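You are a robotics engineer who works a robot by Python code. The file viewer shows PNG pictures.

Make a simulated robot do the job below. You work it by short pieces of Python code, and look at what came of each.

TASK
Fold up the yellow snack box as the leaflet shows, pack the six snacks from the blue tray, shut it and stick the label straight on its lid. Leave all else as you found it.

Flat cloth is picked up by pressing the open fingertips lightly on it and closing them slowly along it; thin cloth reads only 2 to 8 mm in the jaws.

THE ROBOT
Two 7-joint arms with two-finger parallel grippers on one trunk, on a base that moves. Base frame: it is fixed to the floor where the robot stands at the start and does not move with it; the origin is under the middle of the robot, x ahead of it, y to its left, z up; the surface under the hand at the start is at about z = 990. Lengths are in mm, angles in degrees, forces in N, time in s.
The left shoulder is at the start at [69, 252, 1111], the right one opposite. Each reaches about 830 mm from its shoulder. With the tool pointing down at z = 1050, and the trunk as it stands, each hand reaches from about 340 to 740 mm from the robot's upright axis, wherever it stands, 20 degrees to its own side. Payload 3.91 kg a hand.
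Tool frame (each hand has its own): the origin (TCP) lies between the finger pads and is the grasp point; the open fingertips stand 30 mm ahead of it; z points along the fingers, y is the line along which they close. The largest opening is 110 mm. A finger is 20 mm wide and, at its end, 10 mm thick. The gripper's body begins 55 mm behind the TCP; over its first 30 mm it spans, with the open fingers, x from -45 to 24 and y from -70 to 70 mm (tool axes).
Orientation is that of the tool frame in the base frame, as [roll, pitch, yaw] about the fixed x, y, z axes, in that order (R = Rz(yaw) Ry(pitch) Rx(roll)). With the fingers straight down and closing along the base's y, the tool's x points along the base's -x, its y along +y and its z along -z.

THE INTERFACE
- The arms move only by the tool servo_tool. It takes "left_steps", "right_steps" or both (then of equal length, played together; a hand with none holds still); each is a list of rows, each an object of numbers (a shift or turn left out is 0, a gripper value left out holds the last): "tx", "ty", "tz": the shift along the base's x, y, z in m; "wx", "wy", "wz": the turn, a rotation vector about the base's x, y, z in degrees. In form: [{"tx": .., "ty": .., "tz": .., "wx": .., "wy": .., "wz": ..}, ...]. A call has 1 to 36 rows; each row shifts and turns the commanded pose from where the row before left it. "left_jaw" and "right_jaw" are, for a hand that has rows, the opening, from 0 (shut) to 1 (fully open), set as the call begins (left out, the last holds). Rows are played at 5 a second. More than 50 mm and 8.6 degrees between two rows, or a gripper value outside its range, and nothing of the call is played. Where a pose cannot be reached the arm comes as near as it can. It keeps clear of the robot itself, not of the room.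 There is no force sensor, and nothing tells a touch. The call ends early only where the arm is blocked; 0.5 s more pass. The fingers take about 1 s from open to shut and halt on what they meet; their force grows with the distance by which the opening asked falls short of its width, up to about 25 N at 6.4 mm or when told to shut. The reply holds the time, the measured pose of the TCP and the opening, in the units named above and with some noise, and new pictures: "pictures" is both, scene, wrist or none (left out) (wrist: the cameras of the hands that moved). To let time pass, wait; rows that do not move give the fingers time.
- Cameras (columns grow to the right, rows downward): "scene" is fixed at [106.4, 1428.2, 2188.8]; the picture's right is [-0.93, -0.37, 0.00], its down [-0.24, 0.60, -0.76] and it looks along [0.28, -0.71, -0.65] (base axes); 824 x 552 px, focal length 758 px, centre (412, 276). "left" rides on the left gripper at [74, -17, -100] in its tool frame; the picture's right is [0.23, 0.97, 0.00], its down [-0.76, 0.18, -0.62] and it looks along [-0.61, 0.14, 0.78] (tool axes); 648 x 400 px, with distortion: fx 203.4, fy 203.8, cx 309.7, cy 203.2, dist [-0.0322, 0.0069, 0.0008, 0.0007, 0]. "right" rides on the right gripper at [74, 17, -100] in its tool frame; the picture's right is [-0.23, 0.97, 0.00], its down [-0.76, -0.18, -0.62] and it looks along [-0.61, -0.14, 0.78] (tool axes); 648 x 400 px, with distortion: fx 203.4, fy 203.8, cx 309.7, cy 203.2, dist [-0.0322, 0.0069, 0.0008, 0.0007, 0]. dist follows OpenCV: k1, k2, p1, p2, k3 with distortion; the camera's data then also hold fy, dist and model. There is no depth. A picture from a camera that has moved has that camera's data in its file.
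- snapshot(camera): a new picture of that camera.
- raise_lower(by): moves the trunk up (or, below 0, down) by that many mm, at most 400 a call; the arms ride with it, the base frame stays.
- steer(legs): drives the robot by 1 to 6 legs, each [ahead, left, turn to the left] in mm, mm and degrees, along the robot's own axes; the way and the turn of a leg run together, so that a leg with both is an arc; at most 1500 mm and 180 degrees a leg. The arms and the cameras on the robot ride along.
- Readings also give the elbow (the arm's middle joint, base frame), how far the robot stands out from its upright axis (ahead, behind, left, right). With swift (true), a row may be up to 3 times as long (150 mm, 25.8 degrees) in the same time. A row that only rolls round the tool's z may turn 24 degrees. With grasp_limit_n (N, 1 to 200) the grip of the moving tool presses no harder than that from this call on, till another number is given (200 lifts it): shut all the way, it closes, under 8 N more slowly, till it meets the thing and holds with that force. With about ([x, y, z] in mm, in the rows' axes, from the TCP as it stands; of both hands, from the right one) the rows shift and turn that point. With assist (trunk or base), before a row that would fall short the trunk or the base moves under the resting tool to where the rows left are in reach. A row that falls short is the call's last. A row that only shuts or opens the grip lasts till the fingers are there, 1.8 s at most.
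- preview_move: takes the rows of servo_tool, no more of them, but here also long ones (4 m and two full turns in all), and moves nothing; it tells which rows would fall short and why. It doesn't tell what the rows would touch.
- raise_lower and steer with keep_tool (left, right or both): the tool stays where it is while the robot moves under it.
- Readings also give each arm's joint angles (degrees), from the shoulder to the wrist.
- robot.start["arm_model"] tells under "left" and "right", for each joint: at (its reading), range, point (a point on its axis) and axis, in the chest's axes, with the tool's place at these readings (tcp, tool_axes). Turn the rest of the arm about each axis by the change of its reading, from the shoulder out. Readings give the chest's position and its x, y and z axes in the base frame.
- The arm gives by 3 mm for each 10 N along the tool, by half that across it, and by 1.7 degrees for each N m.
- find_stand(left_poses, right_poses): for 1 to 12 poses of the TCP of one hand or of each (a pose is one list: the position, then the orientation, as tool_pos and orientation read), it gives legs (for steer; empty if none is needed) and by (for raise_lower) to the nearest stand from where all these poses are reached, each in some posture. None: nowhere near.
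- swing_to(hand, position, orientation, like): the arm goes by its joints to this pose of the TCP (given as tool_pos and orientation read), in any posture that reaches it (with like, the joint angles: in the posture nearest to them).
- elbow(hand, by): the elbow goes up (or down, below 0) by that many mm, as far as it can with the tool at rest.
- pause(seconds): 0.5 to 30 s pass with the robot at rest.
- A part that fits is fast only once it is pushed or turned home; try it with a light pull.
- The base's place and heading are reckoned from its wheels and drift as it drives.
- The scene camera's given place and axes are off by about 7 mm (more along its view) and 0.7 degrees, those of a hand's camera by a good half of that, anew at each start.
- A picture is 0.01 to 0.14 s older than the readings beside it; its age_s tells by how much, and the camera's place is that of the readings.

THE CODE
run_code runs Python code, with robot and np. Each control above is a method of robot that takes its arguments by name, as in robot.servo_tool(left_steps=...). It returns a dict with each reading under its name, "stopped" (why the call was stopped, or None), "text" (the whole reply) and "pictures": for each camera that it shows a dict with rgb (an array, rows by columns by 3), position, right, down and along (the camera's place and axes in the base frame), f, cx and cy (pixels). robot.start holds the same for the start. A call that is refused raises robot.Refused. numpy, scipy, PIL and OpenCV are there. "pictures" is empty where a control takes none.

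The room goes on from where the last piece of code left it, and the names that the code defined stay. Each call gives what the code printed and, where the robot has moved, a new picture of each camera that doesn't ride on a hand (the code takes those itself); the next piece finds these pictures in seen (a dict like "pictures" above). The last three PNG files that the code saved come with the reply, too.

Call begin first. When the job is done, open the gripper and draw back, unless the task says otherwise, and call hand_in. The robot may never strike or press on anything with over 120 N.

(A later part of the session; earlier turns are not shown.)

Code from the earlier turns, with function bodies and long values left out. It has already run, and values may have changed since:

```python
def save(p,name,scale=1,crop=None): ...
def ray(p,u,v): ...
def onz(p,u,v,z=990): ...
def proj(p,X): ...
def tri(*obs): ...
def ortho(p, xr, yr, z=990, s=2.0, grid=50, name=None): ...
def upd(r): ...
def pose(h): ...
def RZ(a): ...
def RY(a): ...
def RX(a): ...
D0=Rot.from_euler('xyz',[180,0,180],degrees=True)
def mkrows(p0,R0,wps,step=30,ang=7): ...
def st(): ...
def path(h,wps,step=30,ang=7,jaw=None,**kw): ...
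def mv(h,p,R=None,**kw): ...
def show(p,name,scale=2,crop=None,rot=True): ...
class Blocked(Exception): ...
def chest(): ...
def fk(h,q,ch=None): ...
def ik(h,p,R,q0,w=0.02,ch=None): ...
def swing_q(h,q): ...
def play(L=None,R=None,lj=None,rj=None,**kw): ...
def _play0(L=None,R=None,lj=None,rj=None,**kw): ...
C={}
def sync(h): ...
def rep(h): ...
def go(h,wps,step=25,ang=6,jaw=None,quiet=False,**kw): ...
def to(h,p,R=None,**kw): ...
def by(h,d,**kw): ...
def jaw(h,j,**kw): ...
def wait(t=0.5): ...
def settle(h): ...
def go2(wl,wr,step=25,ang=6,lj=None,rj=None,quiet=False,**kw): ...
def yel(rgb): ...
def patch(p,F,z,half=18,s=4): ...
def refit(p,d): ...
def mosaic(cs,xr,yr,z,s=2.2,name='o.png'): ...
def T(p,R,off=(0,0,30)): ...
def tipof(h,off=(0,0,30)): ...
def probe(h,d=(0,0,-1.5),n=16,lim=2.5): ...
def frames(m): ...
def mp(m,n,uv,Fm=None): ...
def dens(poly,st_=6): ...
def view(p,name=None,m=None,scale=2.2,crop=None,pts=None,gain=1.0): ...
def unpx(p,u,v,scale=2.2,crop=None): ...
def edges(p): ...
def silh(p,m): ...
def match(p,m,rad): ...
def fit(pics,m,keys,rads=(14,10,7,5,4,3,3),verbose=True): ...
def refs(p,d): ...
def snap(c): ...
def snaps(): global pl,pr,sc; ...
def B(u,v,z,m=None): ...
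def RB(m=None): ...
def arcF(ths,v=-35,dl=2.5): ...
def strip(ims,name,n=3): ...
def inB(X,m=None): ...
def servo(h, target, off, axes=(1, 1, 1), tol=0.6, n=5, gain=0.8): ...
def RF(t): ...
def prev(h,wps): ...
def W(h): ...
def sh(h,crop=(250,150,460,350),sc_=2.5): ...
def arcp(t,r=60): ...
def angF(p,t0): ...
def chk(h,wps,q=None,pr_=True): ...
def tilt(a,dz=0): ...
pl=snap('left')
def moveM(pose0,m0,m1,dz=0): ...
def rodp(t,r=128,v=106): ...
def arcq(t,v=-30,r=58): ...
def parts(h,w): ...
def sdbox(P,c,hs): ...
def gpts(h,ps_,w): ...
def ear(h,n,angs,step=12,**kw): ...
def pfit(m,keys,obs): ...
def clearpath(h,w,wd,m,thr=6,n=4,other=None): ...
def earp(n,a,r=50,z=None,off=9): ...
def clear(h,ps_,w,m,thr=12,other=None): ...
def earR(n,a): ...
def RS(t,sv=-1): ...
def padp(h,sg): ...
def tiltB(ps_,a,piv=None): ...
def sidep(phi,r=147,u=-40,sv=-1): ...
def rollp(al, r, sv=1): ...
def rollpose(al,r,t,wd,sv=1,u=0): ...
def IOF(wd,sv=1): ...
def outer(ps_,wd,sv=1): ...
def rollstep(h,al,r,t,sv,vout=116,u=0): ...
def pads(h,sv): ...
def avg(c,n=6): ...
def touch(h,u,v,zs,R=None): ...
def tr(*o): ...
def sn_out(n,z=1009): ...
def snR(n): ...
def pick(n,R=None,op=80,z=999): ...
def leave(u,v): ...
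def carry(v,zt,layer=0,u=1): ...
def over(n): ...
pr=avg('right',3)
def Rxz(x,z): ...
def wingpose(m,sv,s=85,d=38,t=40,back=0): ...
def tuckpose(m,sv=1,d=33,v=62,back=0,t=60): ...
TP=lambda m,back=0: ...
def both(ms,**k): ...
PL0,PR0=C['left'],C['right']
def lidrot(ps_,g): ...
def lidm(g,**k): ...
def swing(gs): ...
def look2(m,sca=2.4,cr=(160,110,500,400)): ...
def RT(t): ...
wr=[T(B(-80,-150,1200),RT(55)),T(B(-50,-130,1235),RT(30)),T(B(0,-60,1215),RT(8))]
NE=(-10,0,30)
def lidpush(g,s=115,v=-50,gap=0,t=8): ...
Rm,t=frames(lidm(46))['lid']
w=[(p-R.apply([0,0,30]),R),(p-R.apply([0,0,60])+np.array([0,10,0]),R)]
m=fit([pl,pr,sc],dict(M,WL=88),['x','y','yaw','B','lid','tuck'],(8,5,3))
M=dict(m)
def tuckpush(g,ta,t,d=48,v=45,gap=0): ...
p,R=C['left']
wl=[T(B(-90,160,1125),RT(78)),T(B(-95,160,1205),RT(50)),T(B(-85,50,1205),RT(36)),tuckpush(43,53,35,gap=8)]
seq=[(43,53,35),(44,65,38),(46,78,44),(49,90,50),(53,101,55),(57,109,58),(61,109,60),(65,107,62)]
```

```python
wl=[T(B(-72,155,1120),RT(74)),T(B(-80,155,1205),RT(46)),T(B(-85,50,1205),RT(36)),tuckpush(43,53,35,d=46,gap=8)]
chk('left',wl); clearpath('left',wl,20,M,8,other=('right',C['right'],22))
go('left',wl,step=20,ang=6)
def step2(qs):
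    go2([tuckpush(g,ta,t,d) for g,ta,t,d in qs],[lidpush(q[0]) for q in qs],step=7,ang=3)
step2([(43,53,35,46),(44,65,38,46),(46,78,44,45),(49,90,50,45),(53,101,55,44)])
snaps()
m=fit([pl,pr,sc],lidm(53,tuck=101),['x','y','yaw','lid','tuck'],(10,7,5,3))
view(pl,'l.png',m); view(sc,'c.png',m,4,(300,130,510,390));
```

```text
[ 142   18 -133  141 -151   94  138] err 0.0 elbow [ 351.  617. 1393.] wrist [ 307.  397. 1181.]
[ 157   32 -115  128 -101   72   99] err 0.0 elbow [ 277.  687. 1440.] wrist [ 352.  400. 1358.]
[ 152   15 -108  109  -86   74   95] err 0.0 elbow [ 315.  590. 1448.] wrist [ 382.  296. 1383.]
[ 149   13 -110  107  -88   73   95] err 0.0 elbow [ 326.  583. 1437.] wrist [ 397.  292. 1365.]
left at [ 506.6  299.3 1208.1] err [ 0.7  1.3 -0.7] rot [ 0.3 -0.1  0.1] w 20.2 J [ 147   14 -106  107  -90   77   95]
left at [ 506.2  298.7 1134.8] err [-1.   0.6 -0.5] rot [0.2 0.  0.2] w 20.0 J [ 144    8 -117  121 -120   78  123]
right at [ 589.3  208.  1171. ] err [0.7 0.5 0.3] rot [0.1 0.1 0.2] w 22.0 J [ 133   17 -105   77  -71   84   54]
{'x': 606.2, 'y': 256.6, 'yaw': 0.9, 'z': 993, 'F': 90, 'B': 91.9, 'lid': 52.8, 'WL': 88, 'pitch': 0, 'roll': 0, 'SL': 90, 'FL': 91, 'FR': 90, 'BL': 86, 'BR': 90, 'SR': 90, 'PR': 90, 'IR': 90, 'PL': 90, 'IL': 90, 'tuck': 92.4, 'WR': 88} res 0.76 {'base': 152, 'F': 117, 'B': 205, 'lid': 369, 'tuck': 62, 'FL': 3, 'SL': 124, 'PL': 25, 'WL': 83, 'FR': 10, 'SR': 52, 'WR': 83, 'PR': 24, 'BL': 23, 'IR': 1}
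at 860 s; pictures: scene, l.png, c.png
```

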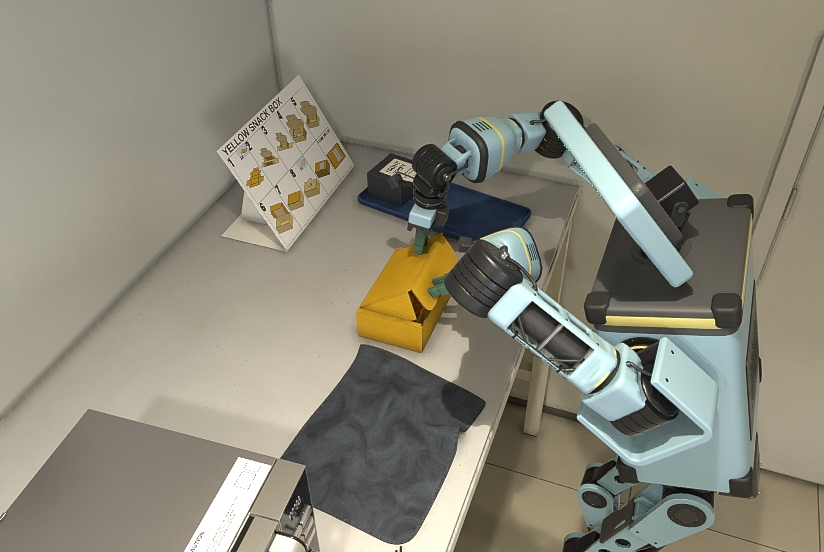

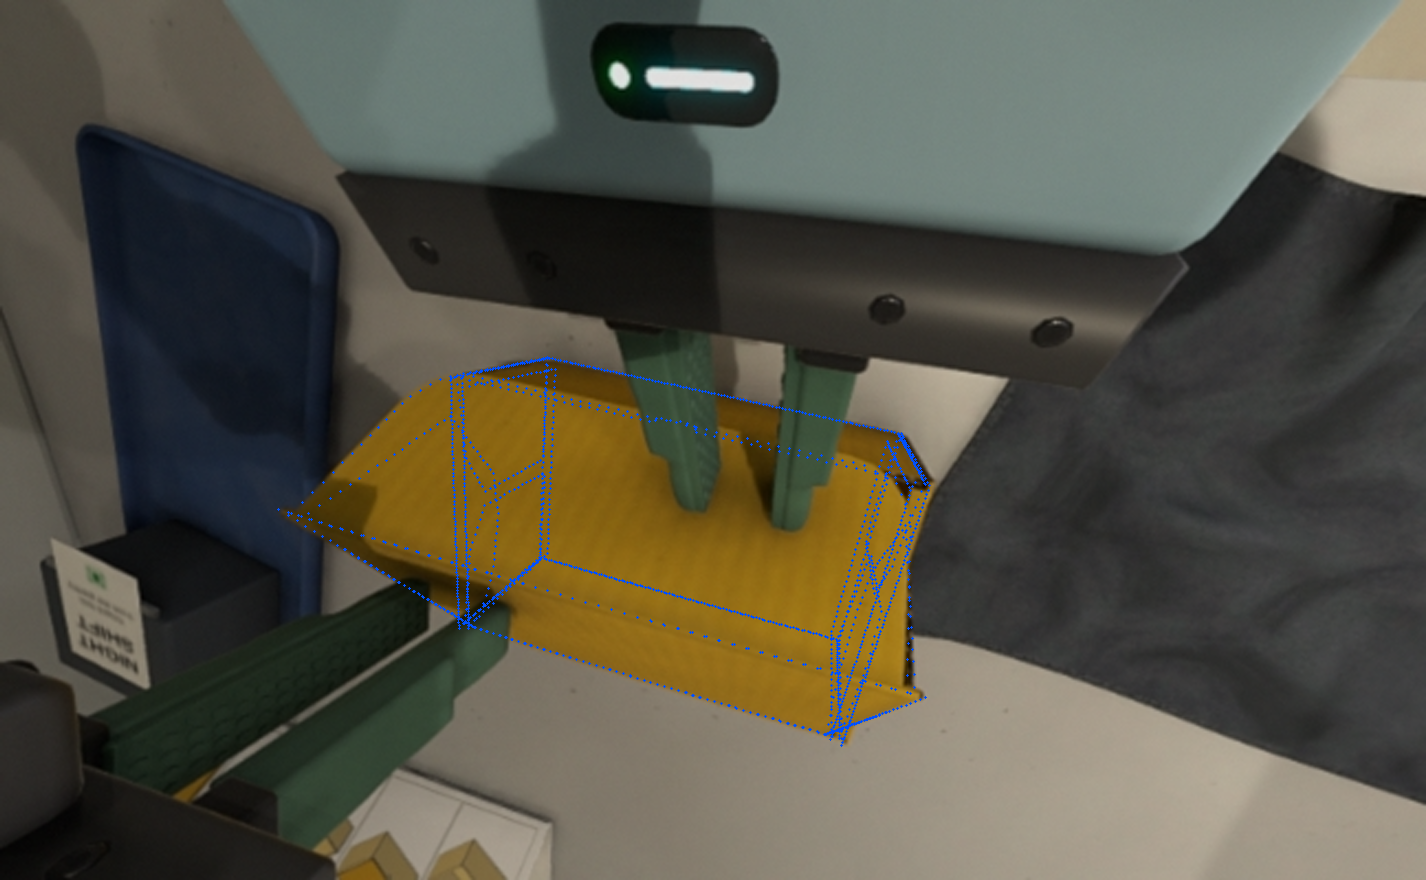

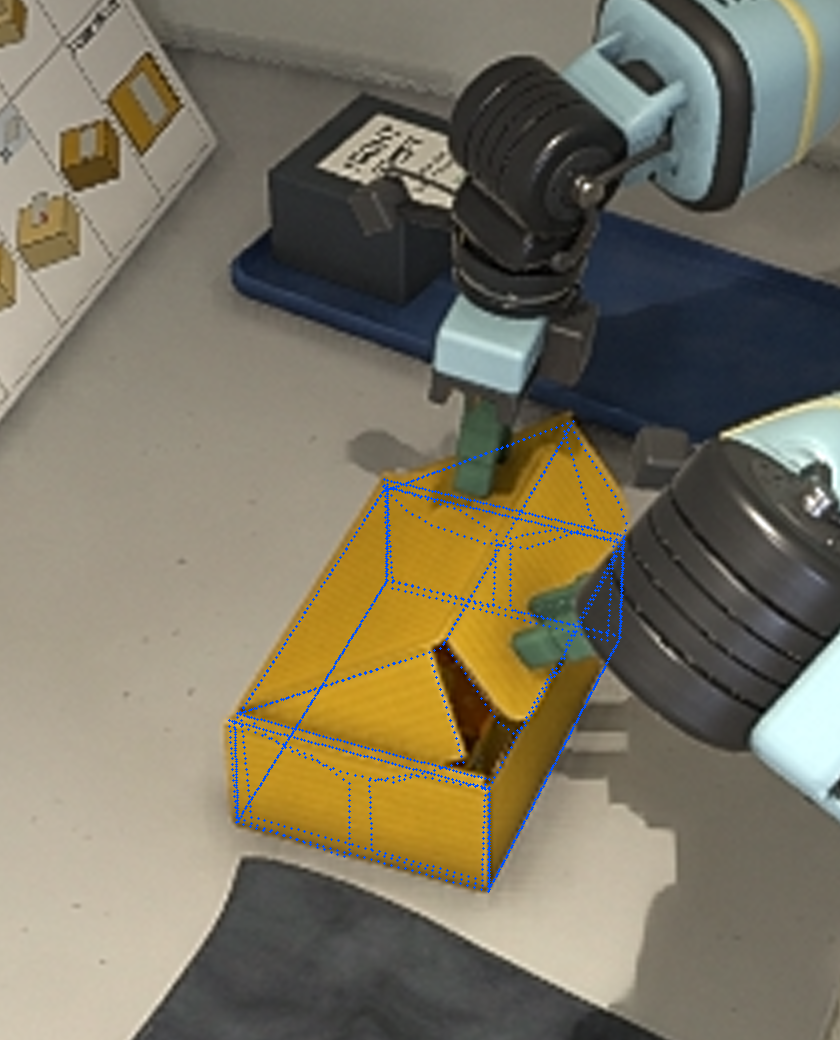

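```python
M=dict(m); g=M['B']+M['lid']-90; print(g)
def inF(h,n,mm,off=(0,0,30)):
    Rm,t=frames(mm)[n]; return np.round(Rm.T@(tipof(h,off)-t)-[{'lid':151.5,'tuck':296}[n],0,0],1)
print(inF('right','lid',M,NE),inF('left','tuck',M),inF('left','tuck',M,(10,0,30)),inF('left','tuck',M,(-10,0,30)))
w=[lidpush(g,112,-45,5),lidpush(g,55,0,5),lidpush(g,52,40,5)]
chk('right',w); clearpath('right',w,22,M,4,other=('left',C['left'],20))
go('right',w,step=15)
snaps()
m=fit([pl,pr,sc],dict(M),['x','y','yaw','lid','tuck'],(8,5,3))
print(inF('right','lid',m,NE))
view(pl,'l.png',m); view(sc,'c.png',m,4,(300,130,510,390));
```

```text
54.67906515905207
[119.  -48.6  -2. ] [45.6 44.8 -5.3] [35.6 45.  -5. ] [55.6 44.6 -5.7]
[ 133   15 -105   74  -71   85   55] err 0.0 elbow [ 376.  -28. 1349.] wrist [ 571.  211. 1359.]
[ 126    3 -106   54  -72   84   48] err 0.0 elbow [ 394.   44. 1316.] wrist [ 617.  257. 1326.]
[ 125   -5 -106   45  -71   85   47] err 0.0 elbow [ 392.   88. 1307.] wrist [ 618.  297. 1324.]
wp 0 0.25 ['f-tip/lid 3']
right at [ 645.5  295.6 1136.1] err [ 0.7 -1.7  0.5] rot [0.1 0.1 0.4] w 22.4 J [ 124   -5 -105   45  -72   86   47]
{'x': 607.9, 'y': 256.0, 'yaw': 0.7, 'z': 993, 'F': 90, 'B': 91.9, 'lid': 52.6, 'WL': 88, 'pitch': 0, 'roll': 0, 'SL': 90, 'FL': 91, 'FR': 90, 'BL': 86, 'BR': 90, 'SR': 90, 'PR': 90, 'IR': 90, 'PL': 90, 'IL': 90, 'tuck': 89.9, 'WR': 88} res 0.67 {'base': 228, 'F': 121, 'B': 186, 'lid': 256, 'tuck': 59, 'FL': 3, 'SL': 149, 'PL': 27, 'WL': 58, 'FR': 9, 'SR': 54, 'PR': 11, 'WR': 93, 'BL': 22, 'BR': 3}
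[53.3 39.2 -5.7]
at 863 s; pictures: scene, l.png, c.png
```

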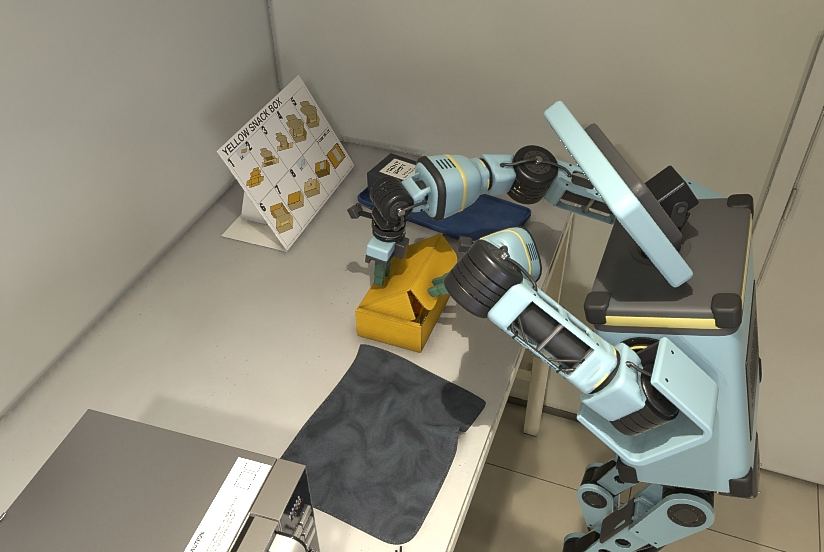

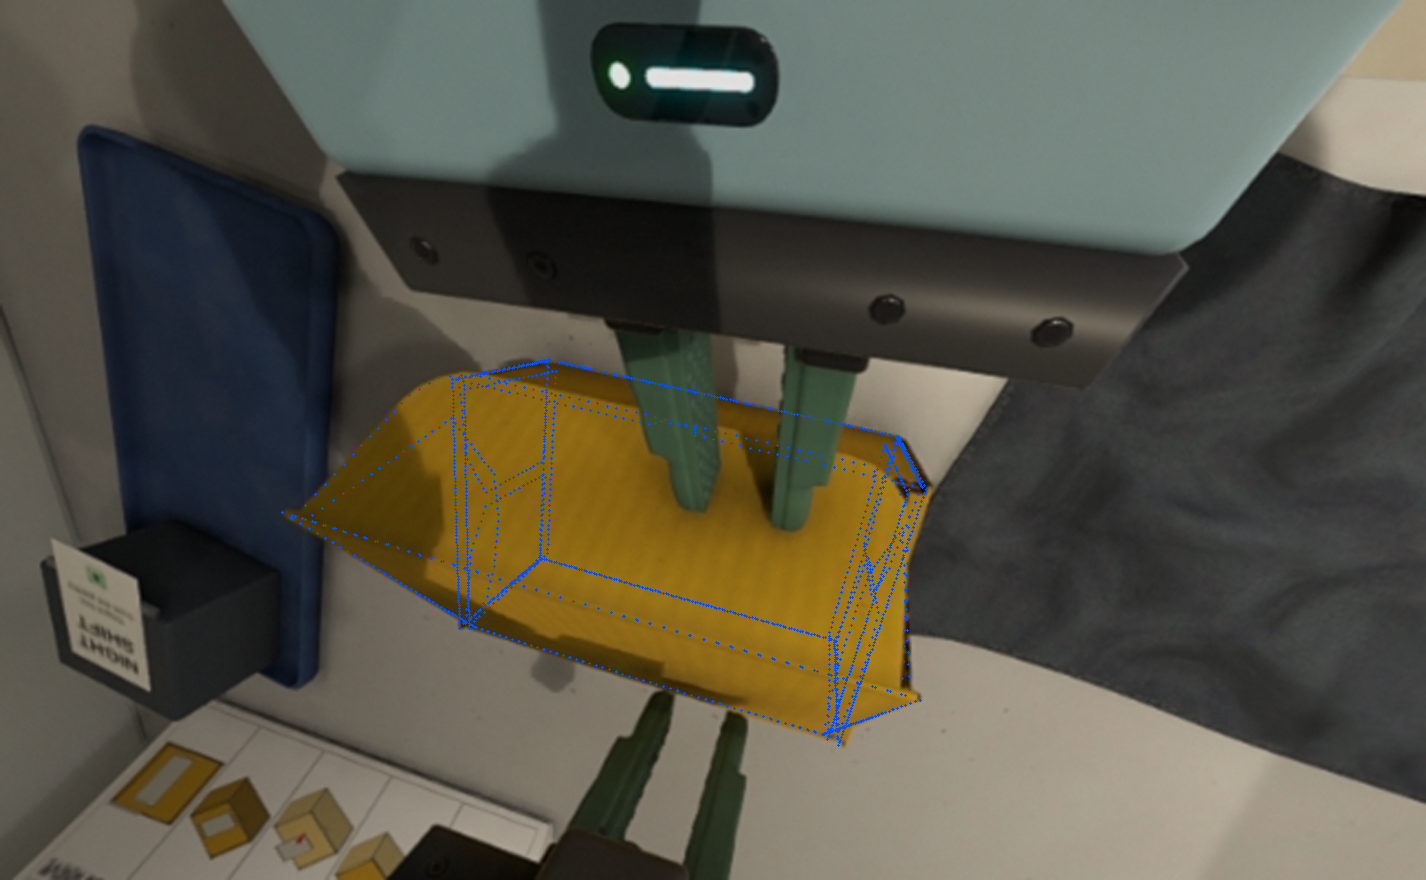

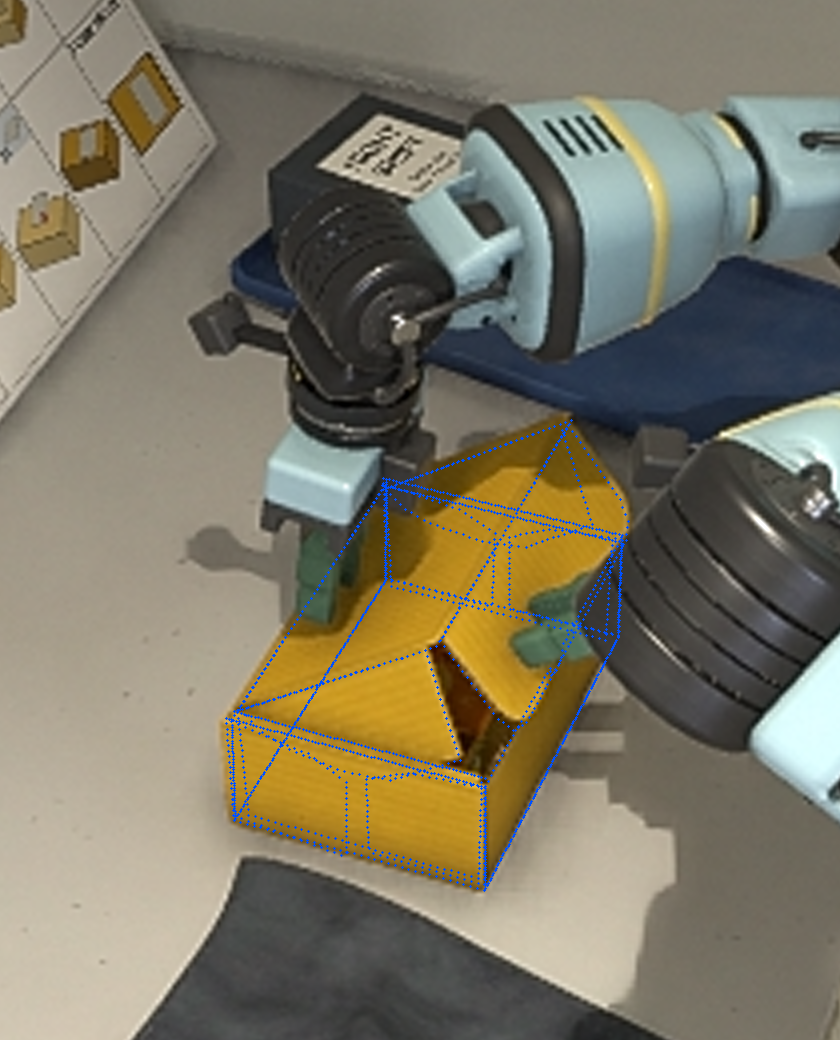

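```python
M=dict(m,tuck=87); 
LP=lambda g,gap=0: lidpush(g,53,40,gap)
e=np.array([0,0,0.])
go('right',[LP(54.6)],step=3,quiet=True); print(inF('right','lid',M,NE))
def step3(qs): go2([tuckpush(g,ta,t,d,44) for g,ta,t,d in qs],[LP(q[0]) for q in qs],step=4,ang=2)
step3([(54.8,94,56,45),(55,102,58,45),(55.5,110,60,45)])
snaps()
m=fit([pl,pr,sc],lidm(55.5,tuck=106),['x','y','yaw','lid','tuck'],(8,5,3))
print(inF('right','lid',m,NE),inF('left','tuck',m,(10,0,30)), 'tip',inB(mp(m,'tuck',(368,0)),m))
view(pl,'l.png',m); view(sc,'c.png',m,6,(340,200,480,370));
```

```text
[52.5 39.3 -1.2]
left at [ 517.   297.3 1122.5] err [-2.8 -1.7 -1.2] rot [0.  0.4 0. ] w 20.7 J [ 141    7 -121  121 -129   78  126]
right at [ 642.7  295.  1132. ] err [ 0.2 -1.4  0.5] rot [ 0.2 -0.1 -0. ] w 22.4 J [ 123   -5 -105   45  -72   84   47]
{'x': 615.6, 'y': 256.1, 'yaw': 0.3, 'z': 993, 'F': 90, 'B': 91.9, 'lid': 55.2, 'WL': 88, 'pitch': 0, 'roll': 0, 'SL': 90, 'FL': 91, 'FR': 90, 'BL': 86, 'BR': 90, 'SR': 90, 'PR': 90, 'IR': 90, 'PL': 90, 'IL': 90, 'tuck': 97.5, 'WR': 88} res 0.70 {'base': 203, 'F': 92, 'B': 190, 'lid': 251, 'tuck': 45, 'FL': 2, 'SL': 152, 'PL': 32, 'WL': 62, 'FR': 13, 'SR': 67, 'PR': 14, 'IR': 1, 'WR': 92, 'BL': 29, 'BR': 3}
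[59.7 38.9  1.2] [36.9 42.  -3. ] tip [ -79.8    0.  1082.9]
at 865 s; pictures: scene, l.png, c.png
```

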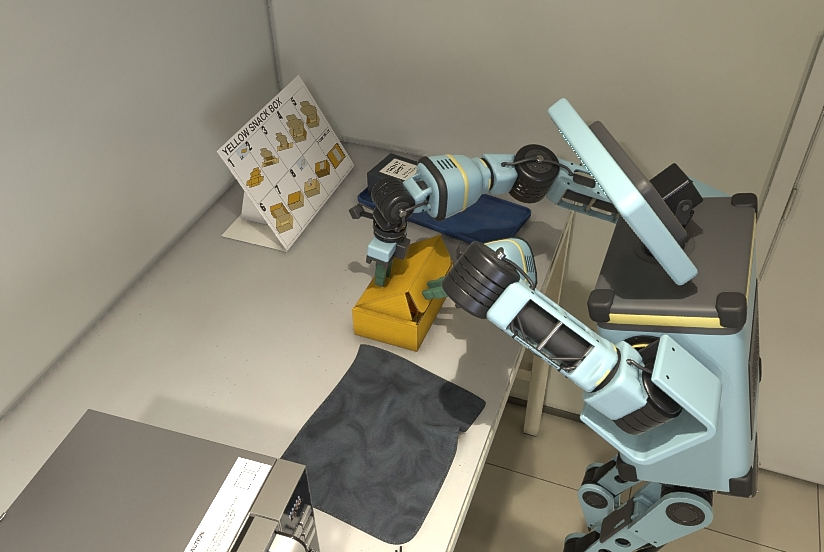

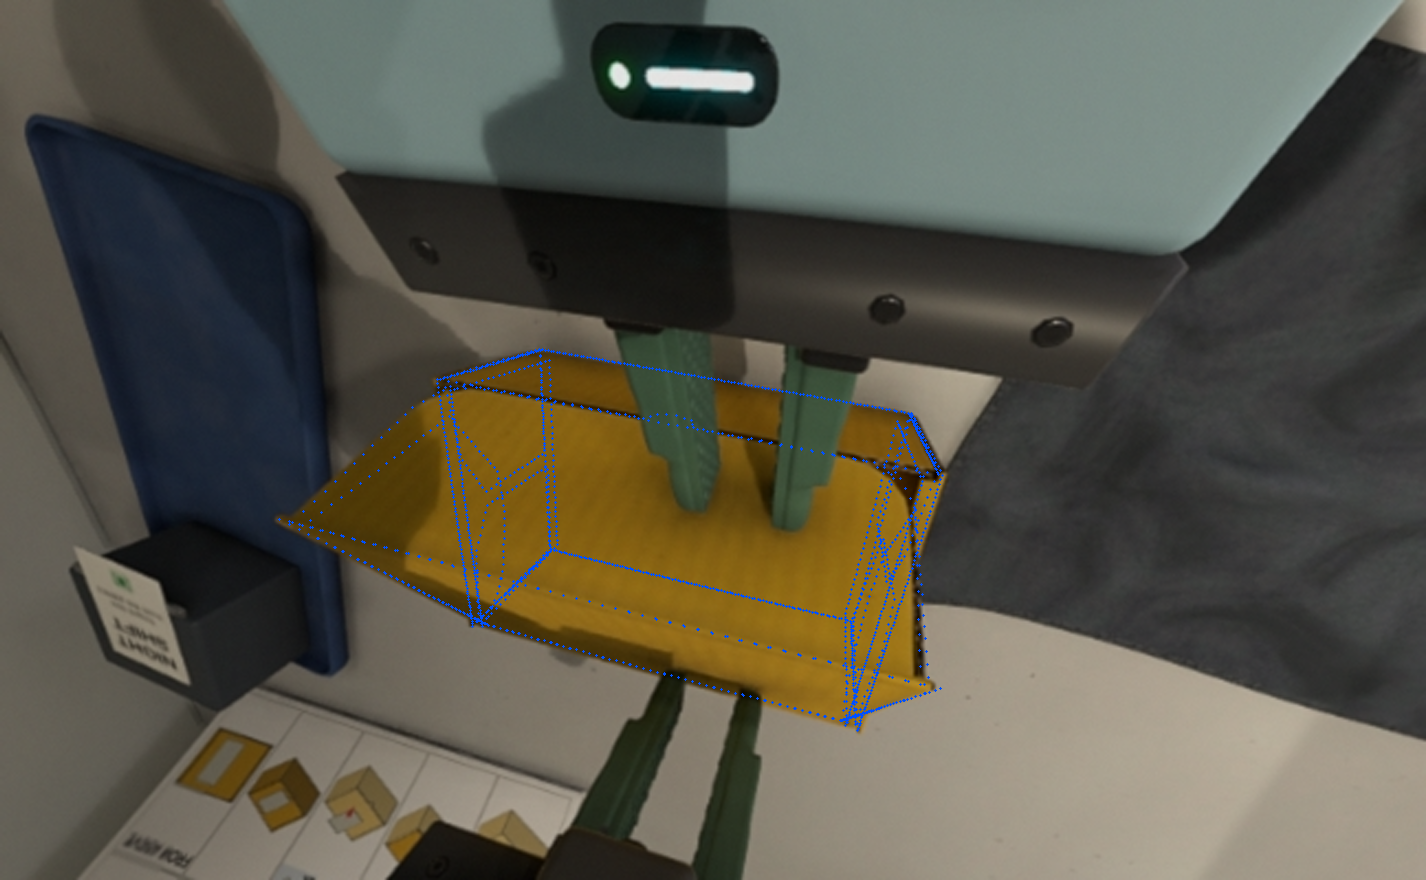

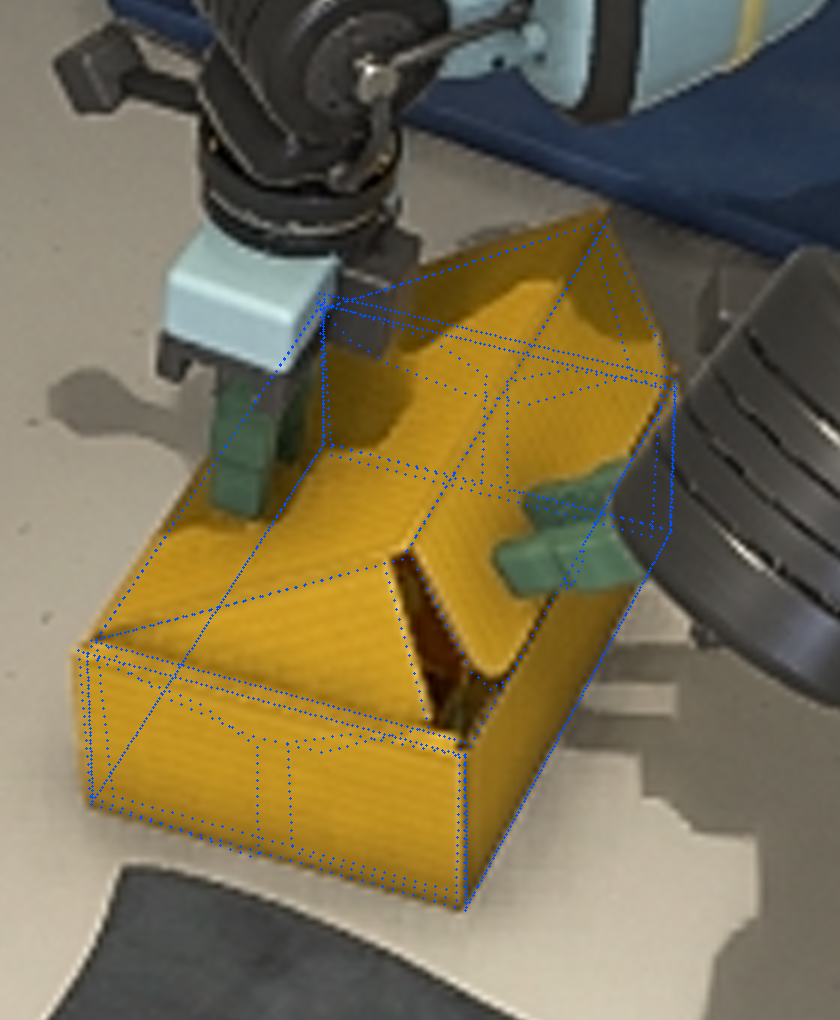

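```python
import inspect
M=dict(m)
pl,pr,sc=snaps()
view(pl,'a.png',m,2); view(pr,'b.png',m,2); view(sc,'c.png',m,4,(300,130,510,390))
st()
```

```text
left [517.0, 297.3, 1122.5] [-179.9, -59.6, 0.6] w 20.7 J [141.0, 7.0, -121.4, 121.2, -129.3, 77.6, 126.3] E [359.6, 549.5, 1395.4]
right [642.7, 295.0, 1132.0] [-179.8, -8.1, 0.6] w 22.4 J [123.0, -4.7, -105.4, 45.4, -72.2, 84.5, 47.3] E [389.3, 85.1, 1305.5]
chest [53.8, 283.6, 1226.5] base [40.9, 281.1, -0.3] t 864.9
at 865 s; pictures: a.png, b.png, c.png
```

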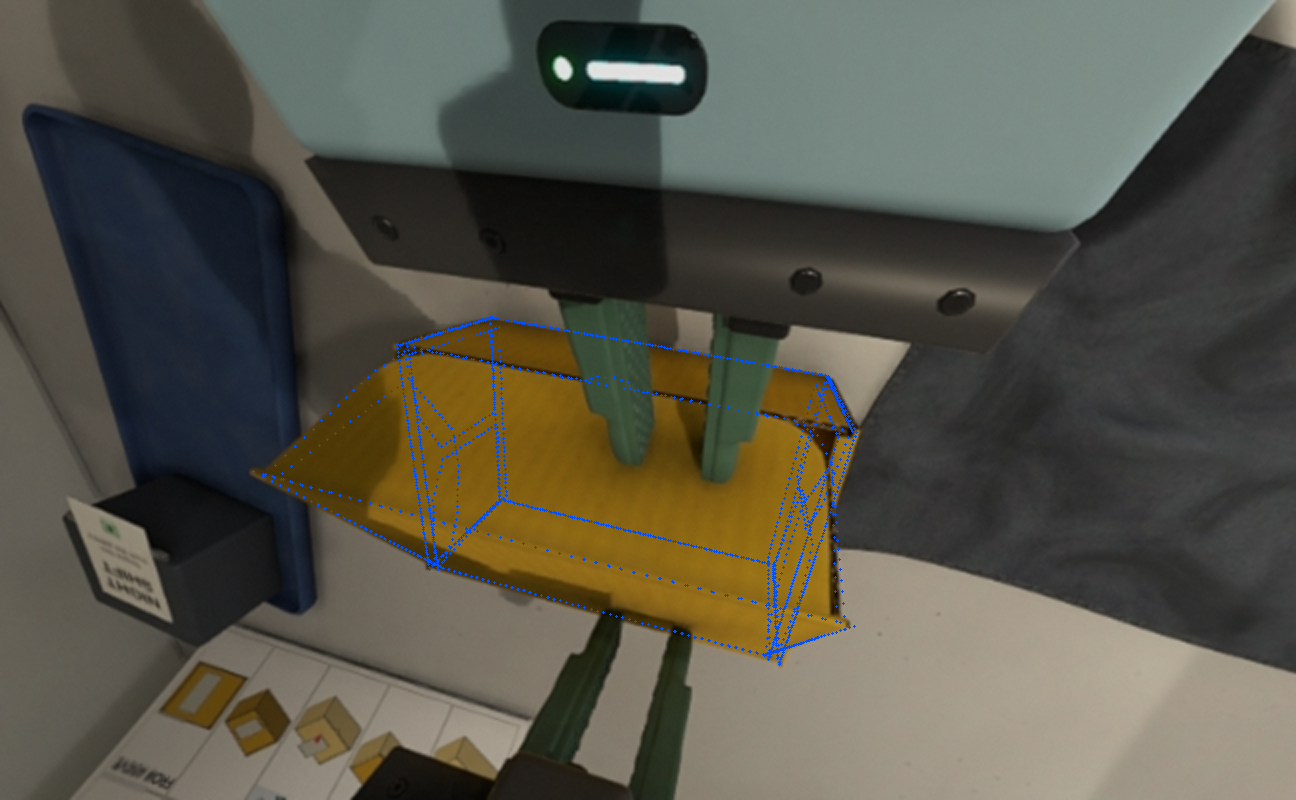

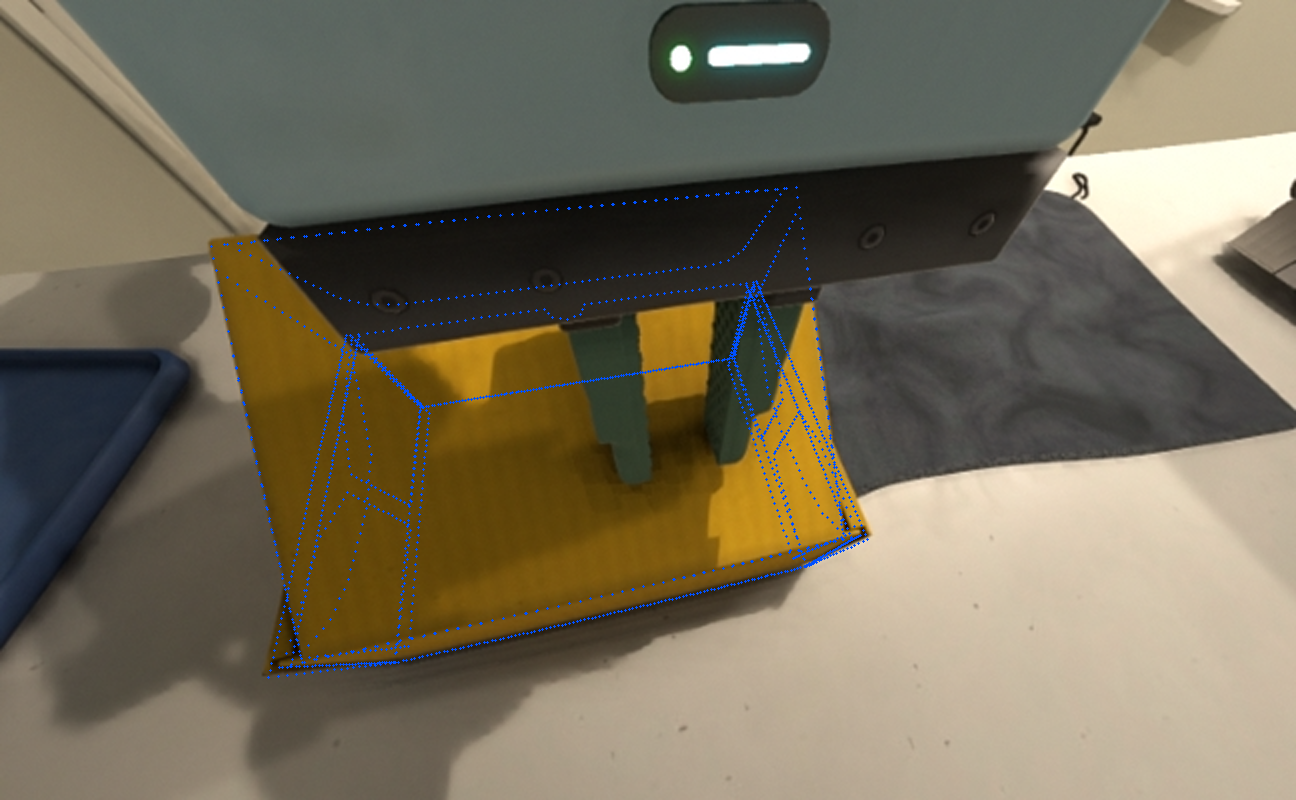

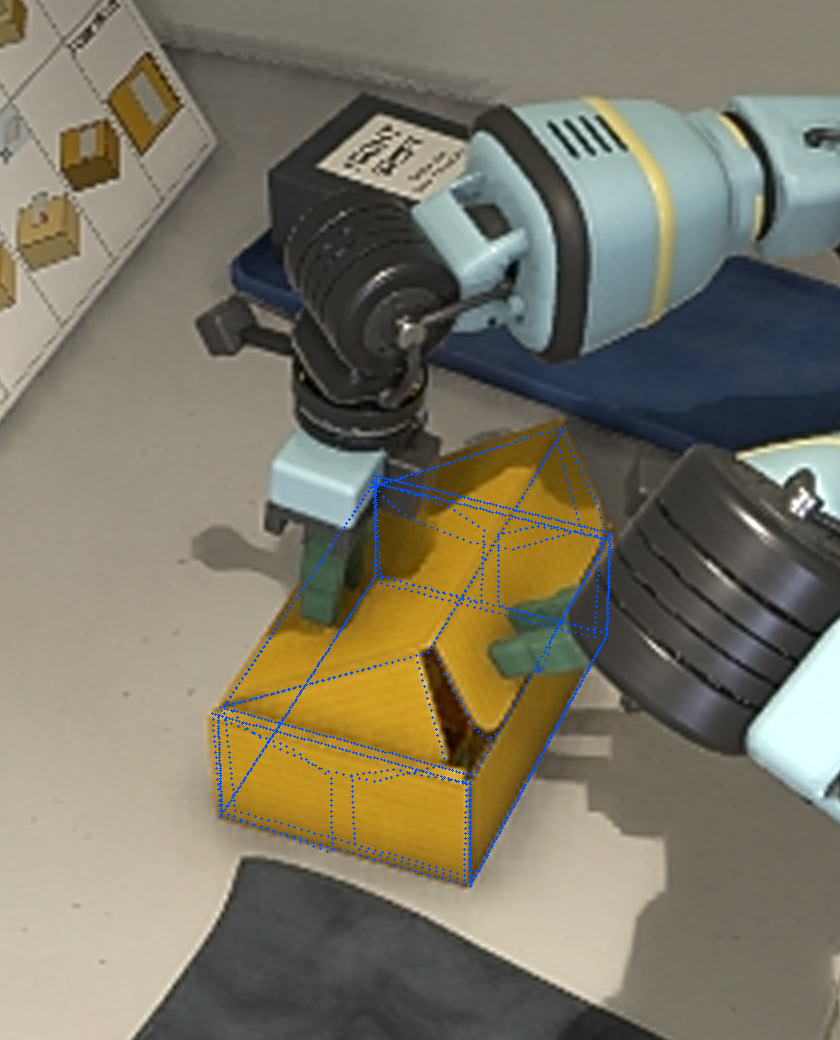

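```python
sync('right')
R15=RT(15)
def backstop(gap,z=1052,v=-5,t=15):
    # near face of finger touches hinge edge (u=78.5,z=1070)
    R=RT(t); ez=R.apply([0,0,1]); ex=R.apply([1,0,0])
    h=B(78.5,v,1070); 
    s=(1070-z)/np.cos(np.radians(t))
    return T(h+ex*(10+gap)+ez*s,R)
p0,R0=C['right']
wps=[(p0+[0,0,10],R0),T(B(70,15,1112),RT(12)),backstop(10,z=1085),backstop(8)]
chk('right',wps)
for w in wps: print(w[0].round(),clear('right',w,110,M))
print(inB(mp(M,'lid',(151.5,0,0))),inB(mp(M,'tuck',(296,0,0))),inB(mp(M,'tuck',(368,0,0))))
print(inF('left','tuck',M))
```

```text
[ 124   -5 -105   45  -72   85   47] err 0.0 elbow [ 388.   86. 1312.] wrist [ 616.  294. 1330.]
[ 122   -6 -106   37  -74   83   41] err 0.0 elbow [ 390.   92. 1303.] wrist [ 640.  271. 1327.]
[ 120   -4 -108   37  -76   78   39] err 0.0 elbow [ 395.   82. 1290.] wrist [ 652.  251. 1303.]
[ 117   -5 -109   34  -77   76   38] err 0.0 elbow [ 397.   88. 1270.] wrist [ 659.  251. 1269.]
[ 643.  295. 1142.] ['f+tip/lid 7', 'f-tip/lid 7', 'f-tip/WL 7']
[ 679.  271. 1141.] []
[ 702.  252. 1119.] []
[ 709.  252. 1086.] []
[  72.4    0.  1069.5] [ -48.9    0.  1148. ] [ -79.8    0.  1082.9]
[46.8 41.9 -3.9]
at 865 s; pictures: none, as the robot has not moved
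```

```python
go('right',wps[:2],step=10,ang=3)
go('right',wps[2:],step=10,ang=3,jaw=1.0)
snaps()
m=fit([pl,pr,sc],M,['x','y','yaw','lid','tuck'],rads=(7,5,4,3,3))
view(pl,'a.png',m,2); view(pr,'b.png',m,2); view(sc,'c.png',m,4,(300,130,510,390))
print(inB(tipof('right'),m), inB(mp(m,'tuck',(368,0,0)),m), inF('left','tuck',m))
```

```text
right at [ 680.9  271.8 1140.7] err [ 1.6  0.4 -0.6] rot [0.1 0.1 0.4] w 22.4 J [ 122   -6 -106   37  -74   83   40]
right at [ 708.7  251.9 1084.8] err [ 0.2  0.4 -0.8] rot [-0.3 -0.   0.3] w 110.0 J [ 116   -5 -108   34  -78   76   38]
{'x': 624.2, 'y': 256.7, 'yaw': -0.2, 'z': 993, 'F': 90, 'B': 91.9, 'lid': 56.4, 'WL': 88, 'pitch': 0, 'roll': 0, 'SL': 90, 'FL': 91, 'FR': 90, 'BL': 86, 'BR': 90, 'SR': 90, 'PR': 90, 'IR': 90, 'PL': 90, 'IL': 90, 'tuck': 90.1, 'WR': 88} res 0.52 {'base': 197, 'F': 101, 'B': 189, 'lid': 249, 'tuck': 63, 'FL': 2, 'SL': 123, 'PL': 24, 'IL': 2, 'WL': 41, 'FR': 4, 'SR': 52, 'PR': 10, 'WR': 78, 'BL': 20}
[  92.3   -4.5 1055.8] [ -88.3    0.  1084. ] [47.  41.4 -4.4]
at 868 s; pictures: scene, a.png, b.png, c.png
```

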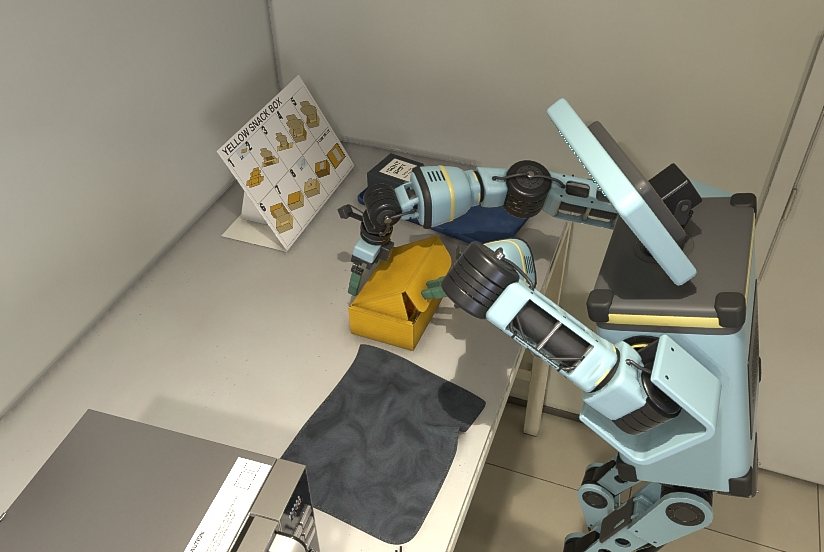

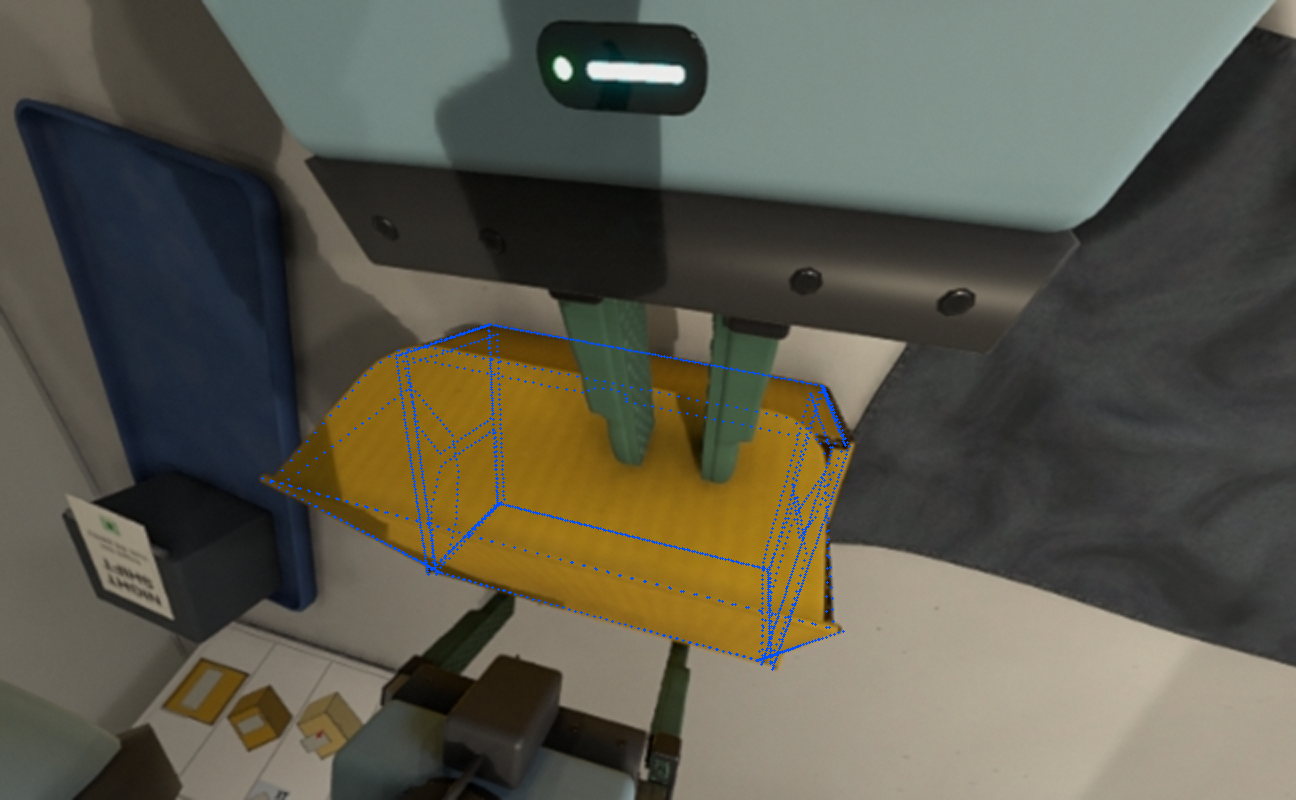

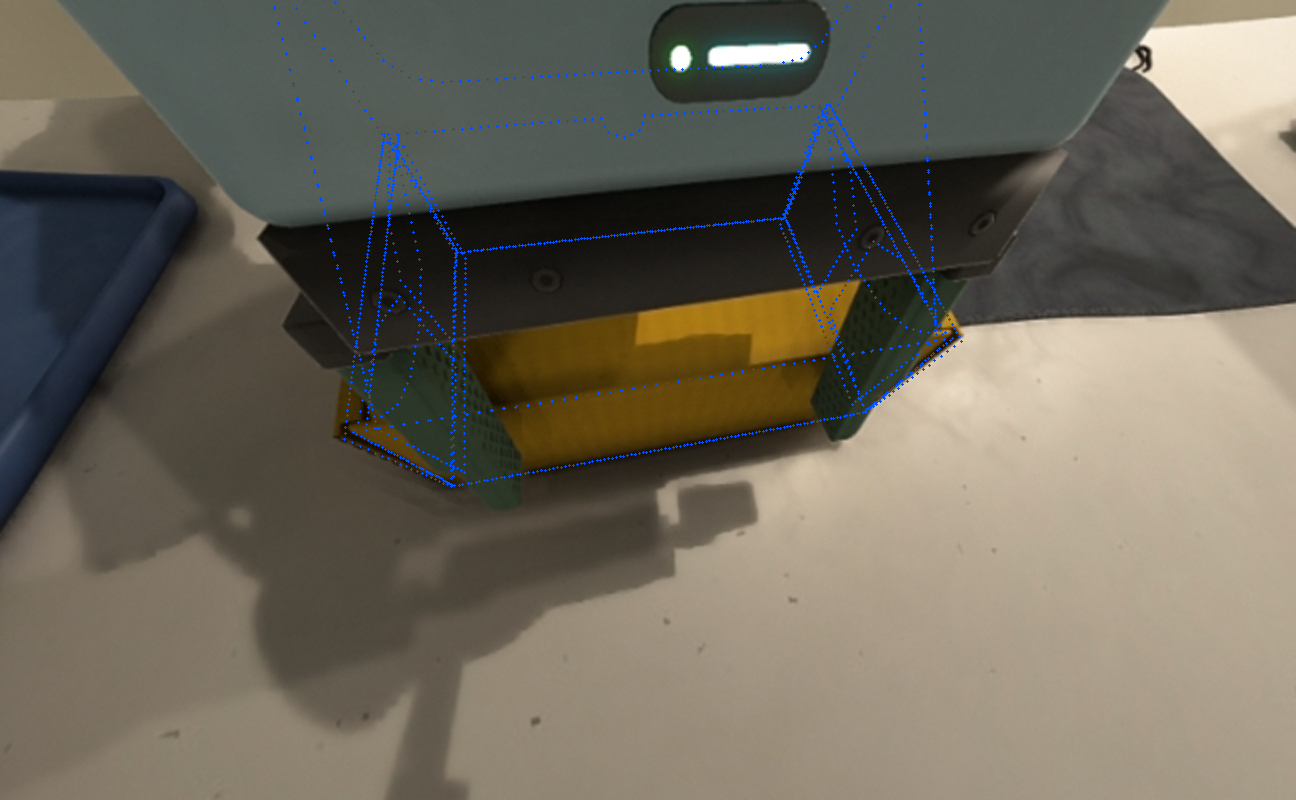

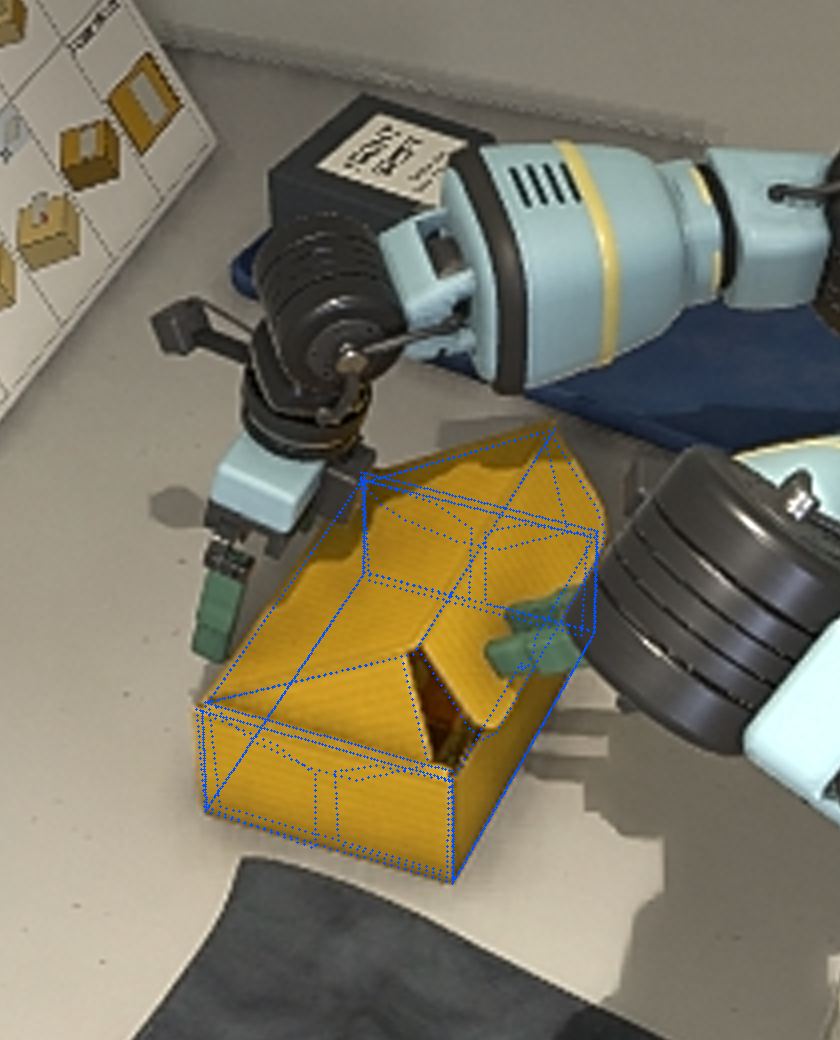

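```python
def look(keys=('x','y','yaw','lid','tuck'),guess={},rads=(10,7,5,4,3,3)):
    global m
    snaps()
    m=fit([pl,pr,sc],dict(m,**guess),list(keys),rads=rads)
    view(pl,'a.png',m,2); view(pr,'b.png',m,2); view(sc,'c.png',m,4,(300,130,510,390))
    print('gamma',round(m['B']+m['lid']-90,1),'Rtip',inB(tipof('right'),m).round(1),'tucktip',inB(mp(m,'tuck',(368,0,0)),m).round(1),'L in tuck',inF('left','tuck',m),'Ltip',inB(tipof('left'),m).round(1))
p,R=C['right']
go('right',[(p+[-18,0,-3],R)],step=3)
look(keys=('x','y','yaw','B','lid','tuck'),guess=dict(x=610,tuck=102))
```

```text
right at [ 693.3  251.8 1084.8] err [2.8 0.3 2.2] rot [ 0.3 -0.4 -0.2] w 110.0 J [ 118   -1 -109   45  -79   74   45]
{'x': 616.0, 'y': 256.7, 'yaw': 0.0, 'z': 993, 'F': 90, 'B': 90.9, 'lid': 56.5, 'WL': 88, 'pitch': 0, 'roll': 0, 'SL': 90, 'FL': 91, 'FR': 90, 'BL': 86, 'BR': 90, 'SR': 90, 'PR': 90, 'IR': 90, 'PL': 90, 'IL': 90, 'tuck': 96.6, 'WR': 88} res 0.58 {'base': 181, 'F': 87, 'B': 185, 'lid': 233, 'tuck': 44, 'FL': 2, 'SL': 143, 'PL': 27, 'WL': 44, 'FR': 10, 'SR': 54, 'PR': 8, 'WR': 77, 'BL': 29, 'BR': 1}
gamma 57.4 Rtip [  85.2   -4.8 1055.9] tucktip [ -79.5   -0.  1082.6] L in tuck [46.2 42.5 -4.1] Ltip [ -71.8   42.5 1107.6]
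at 870 s; pictures: scene, a.png, b.png, c.png
```

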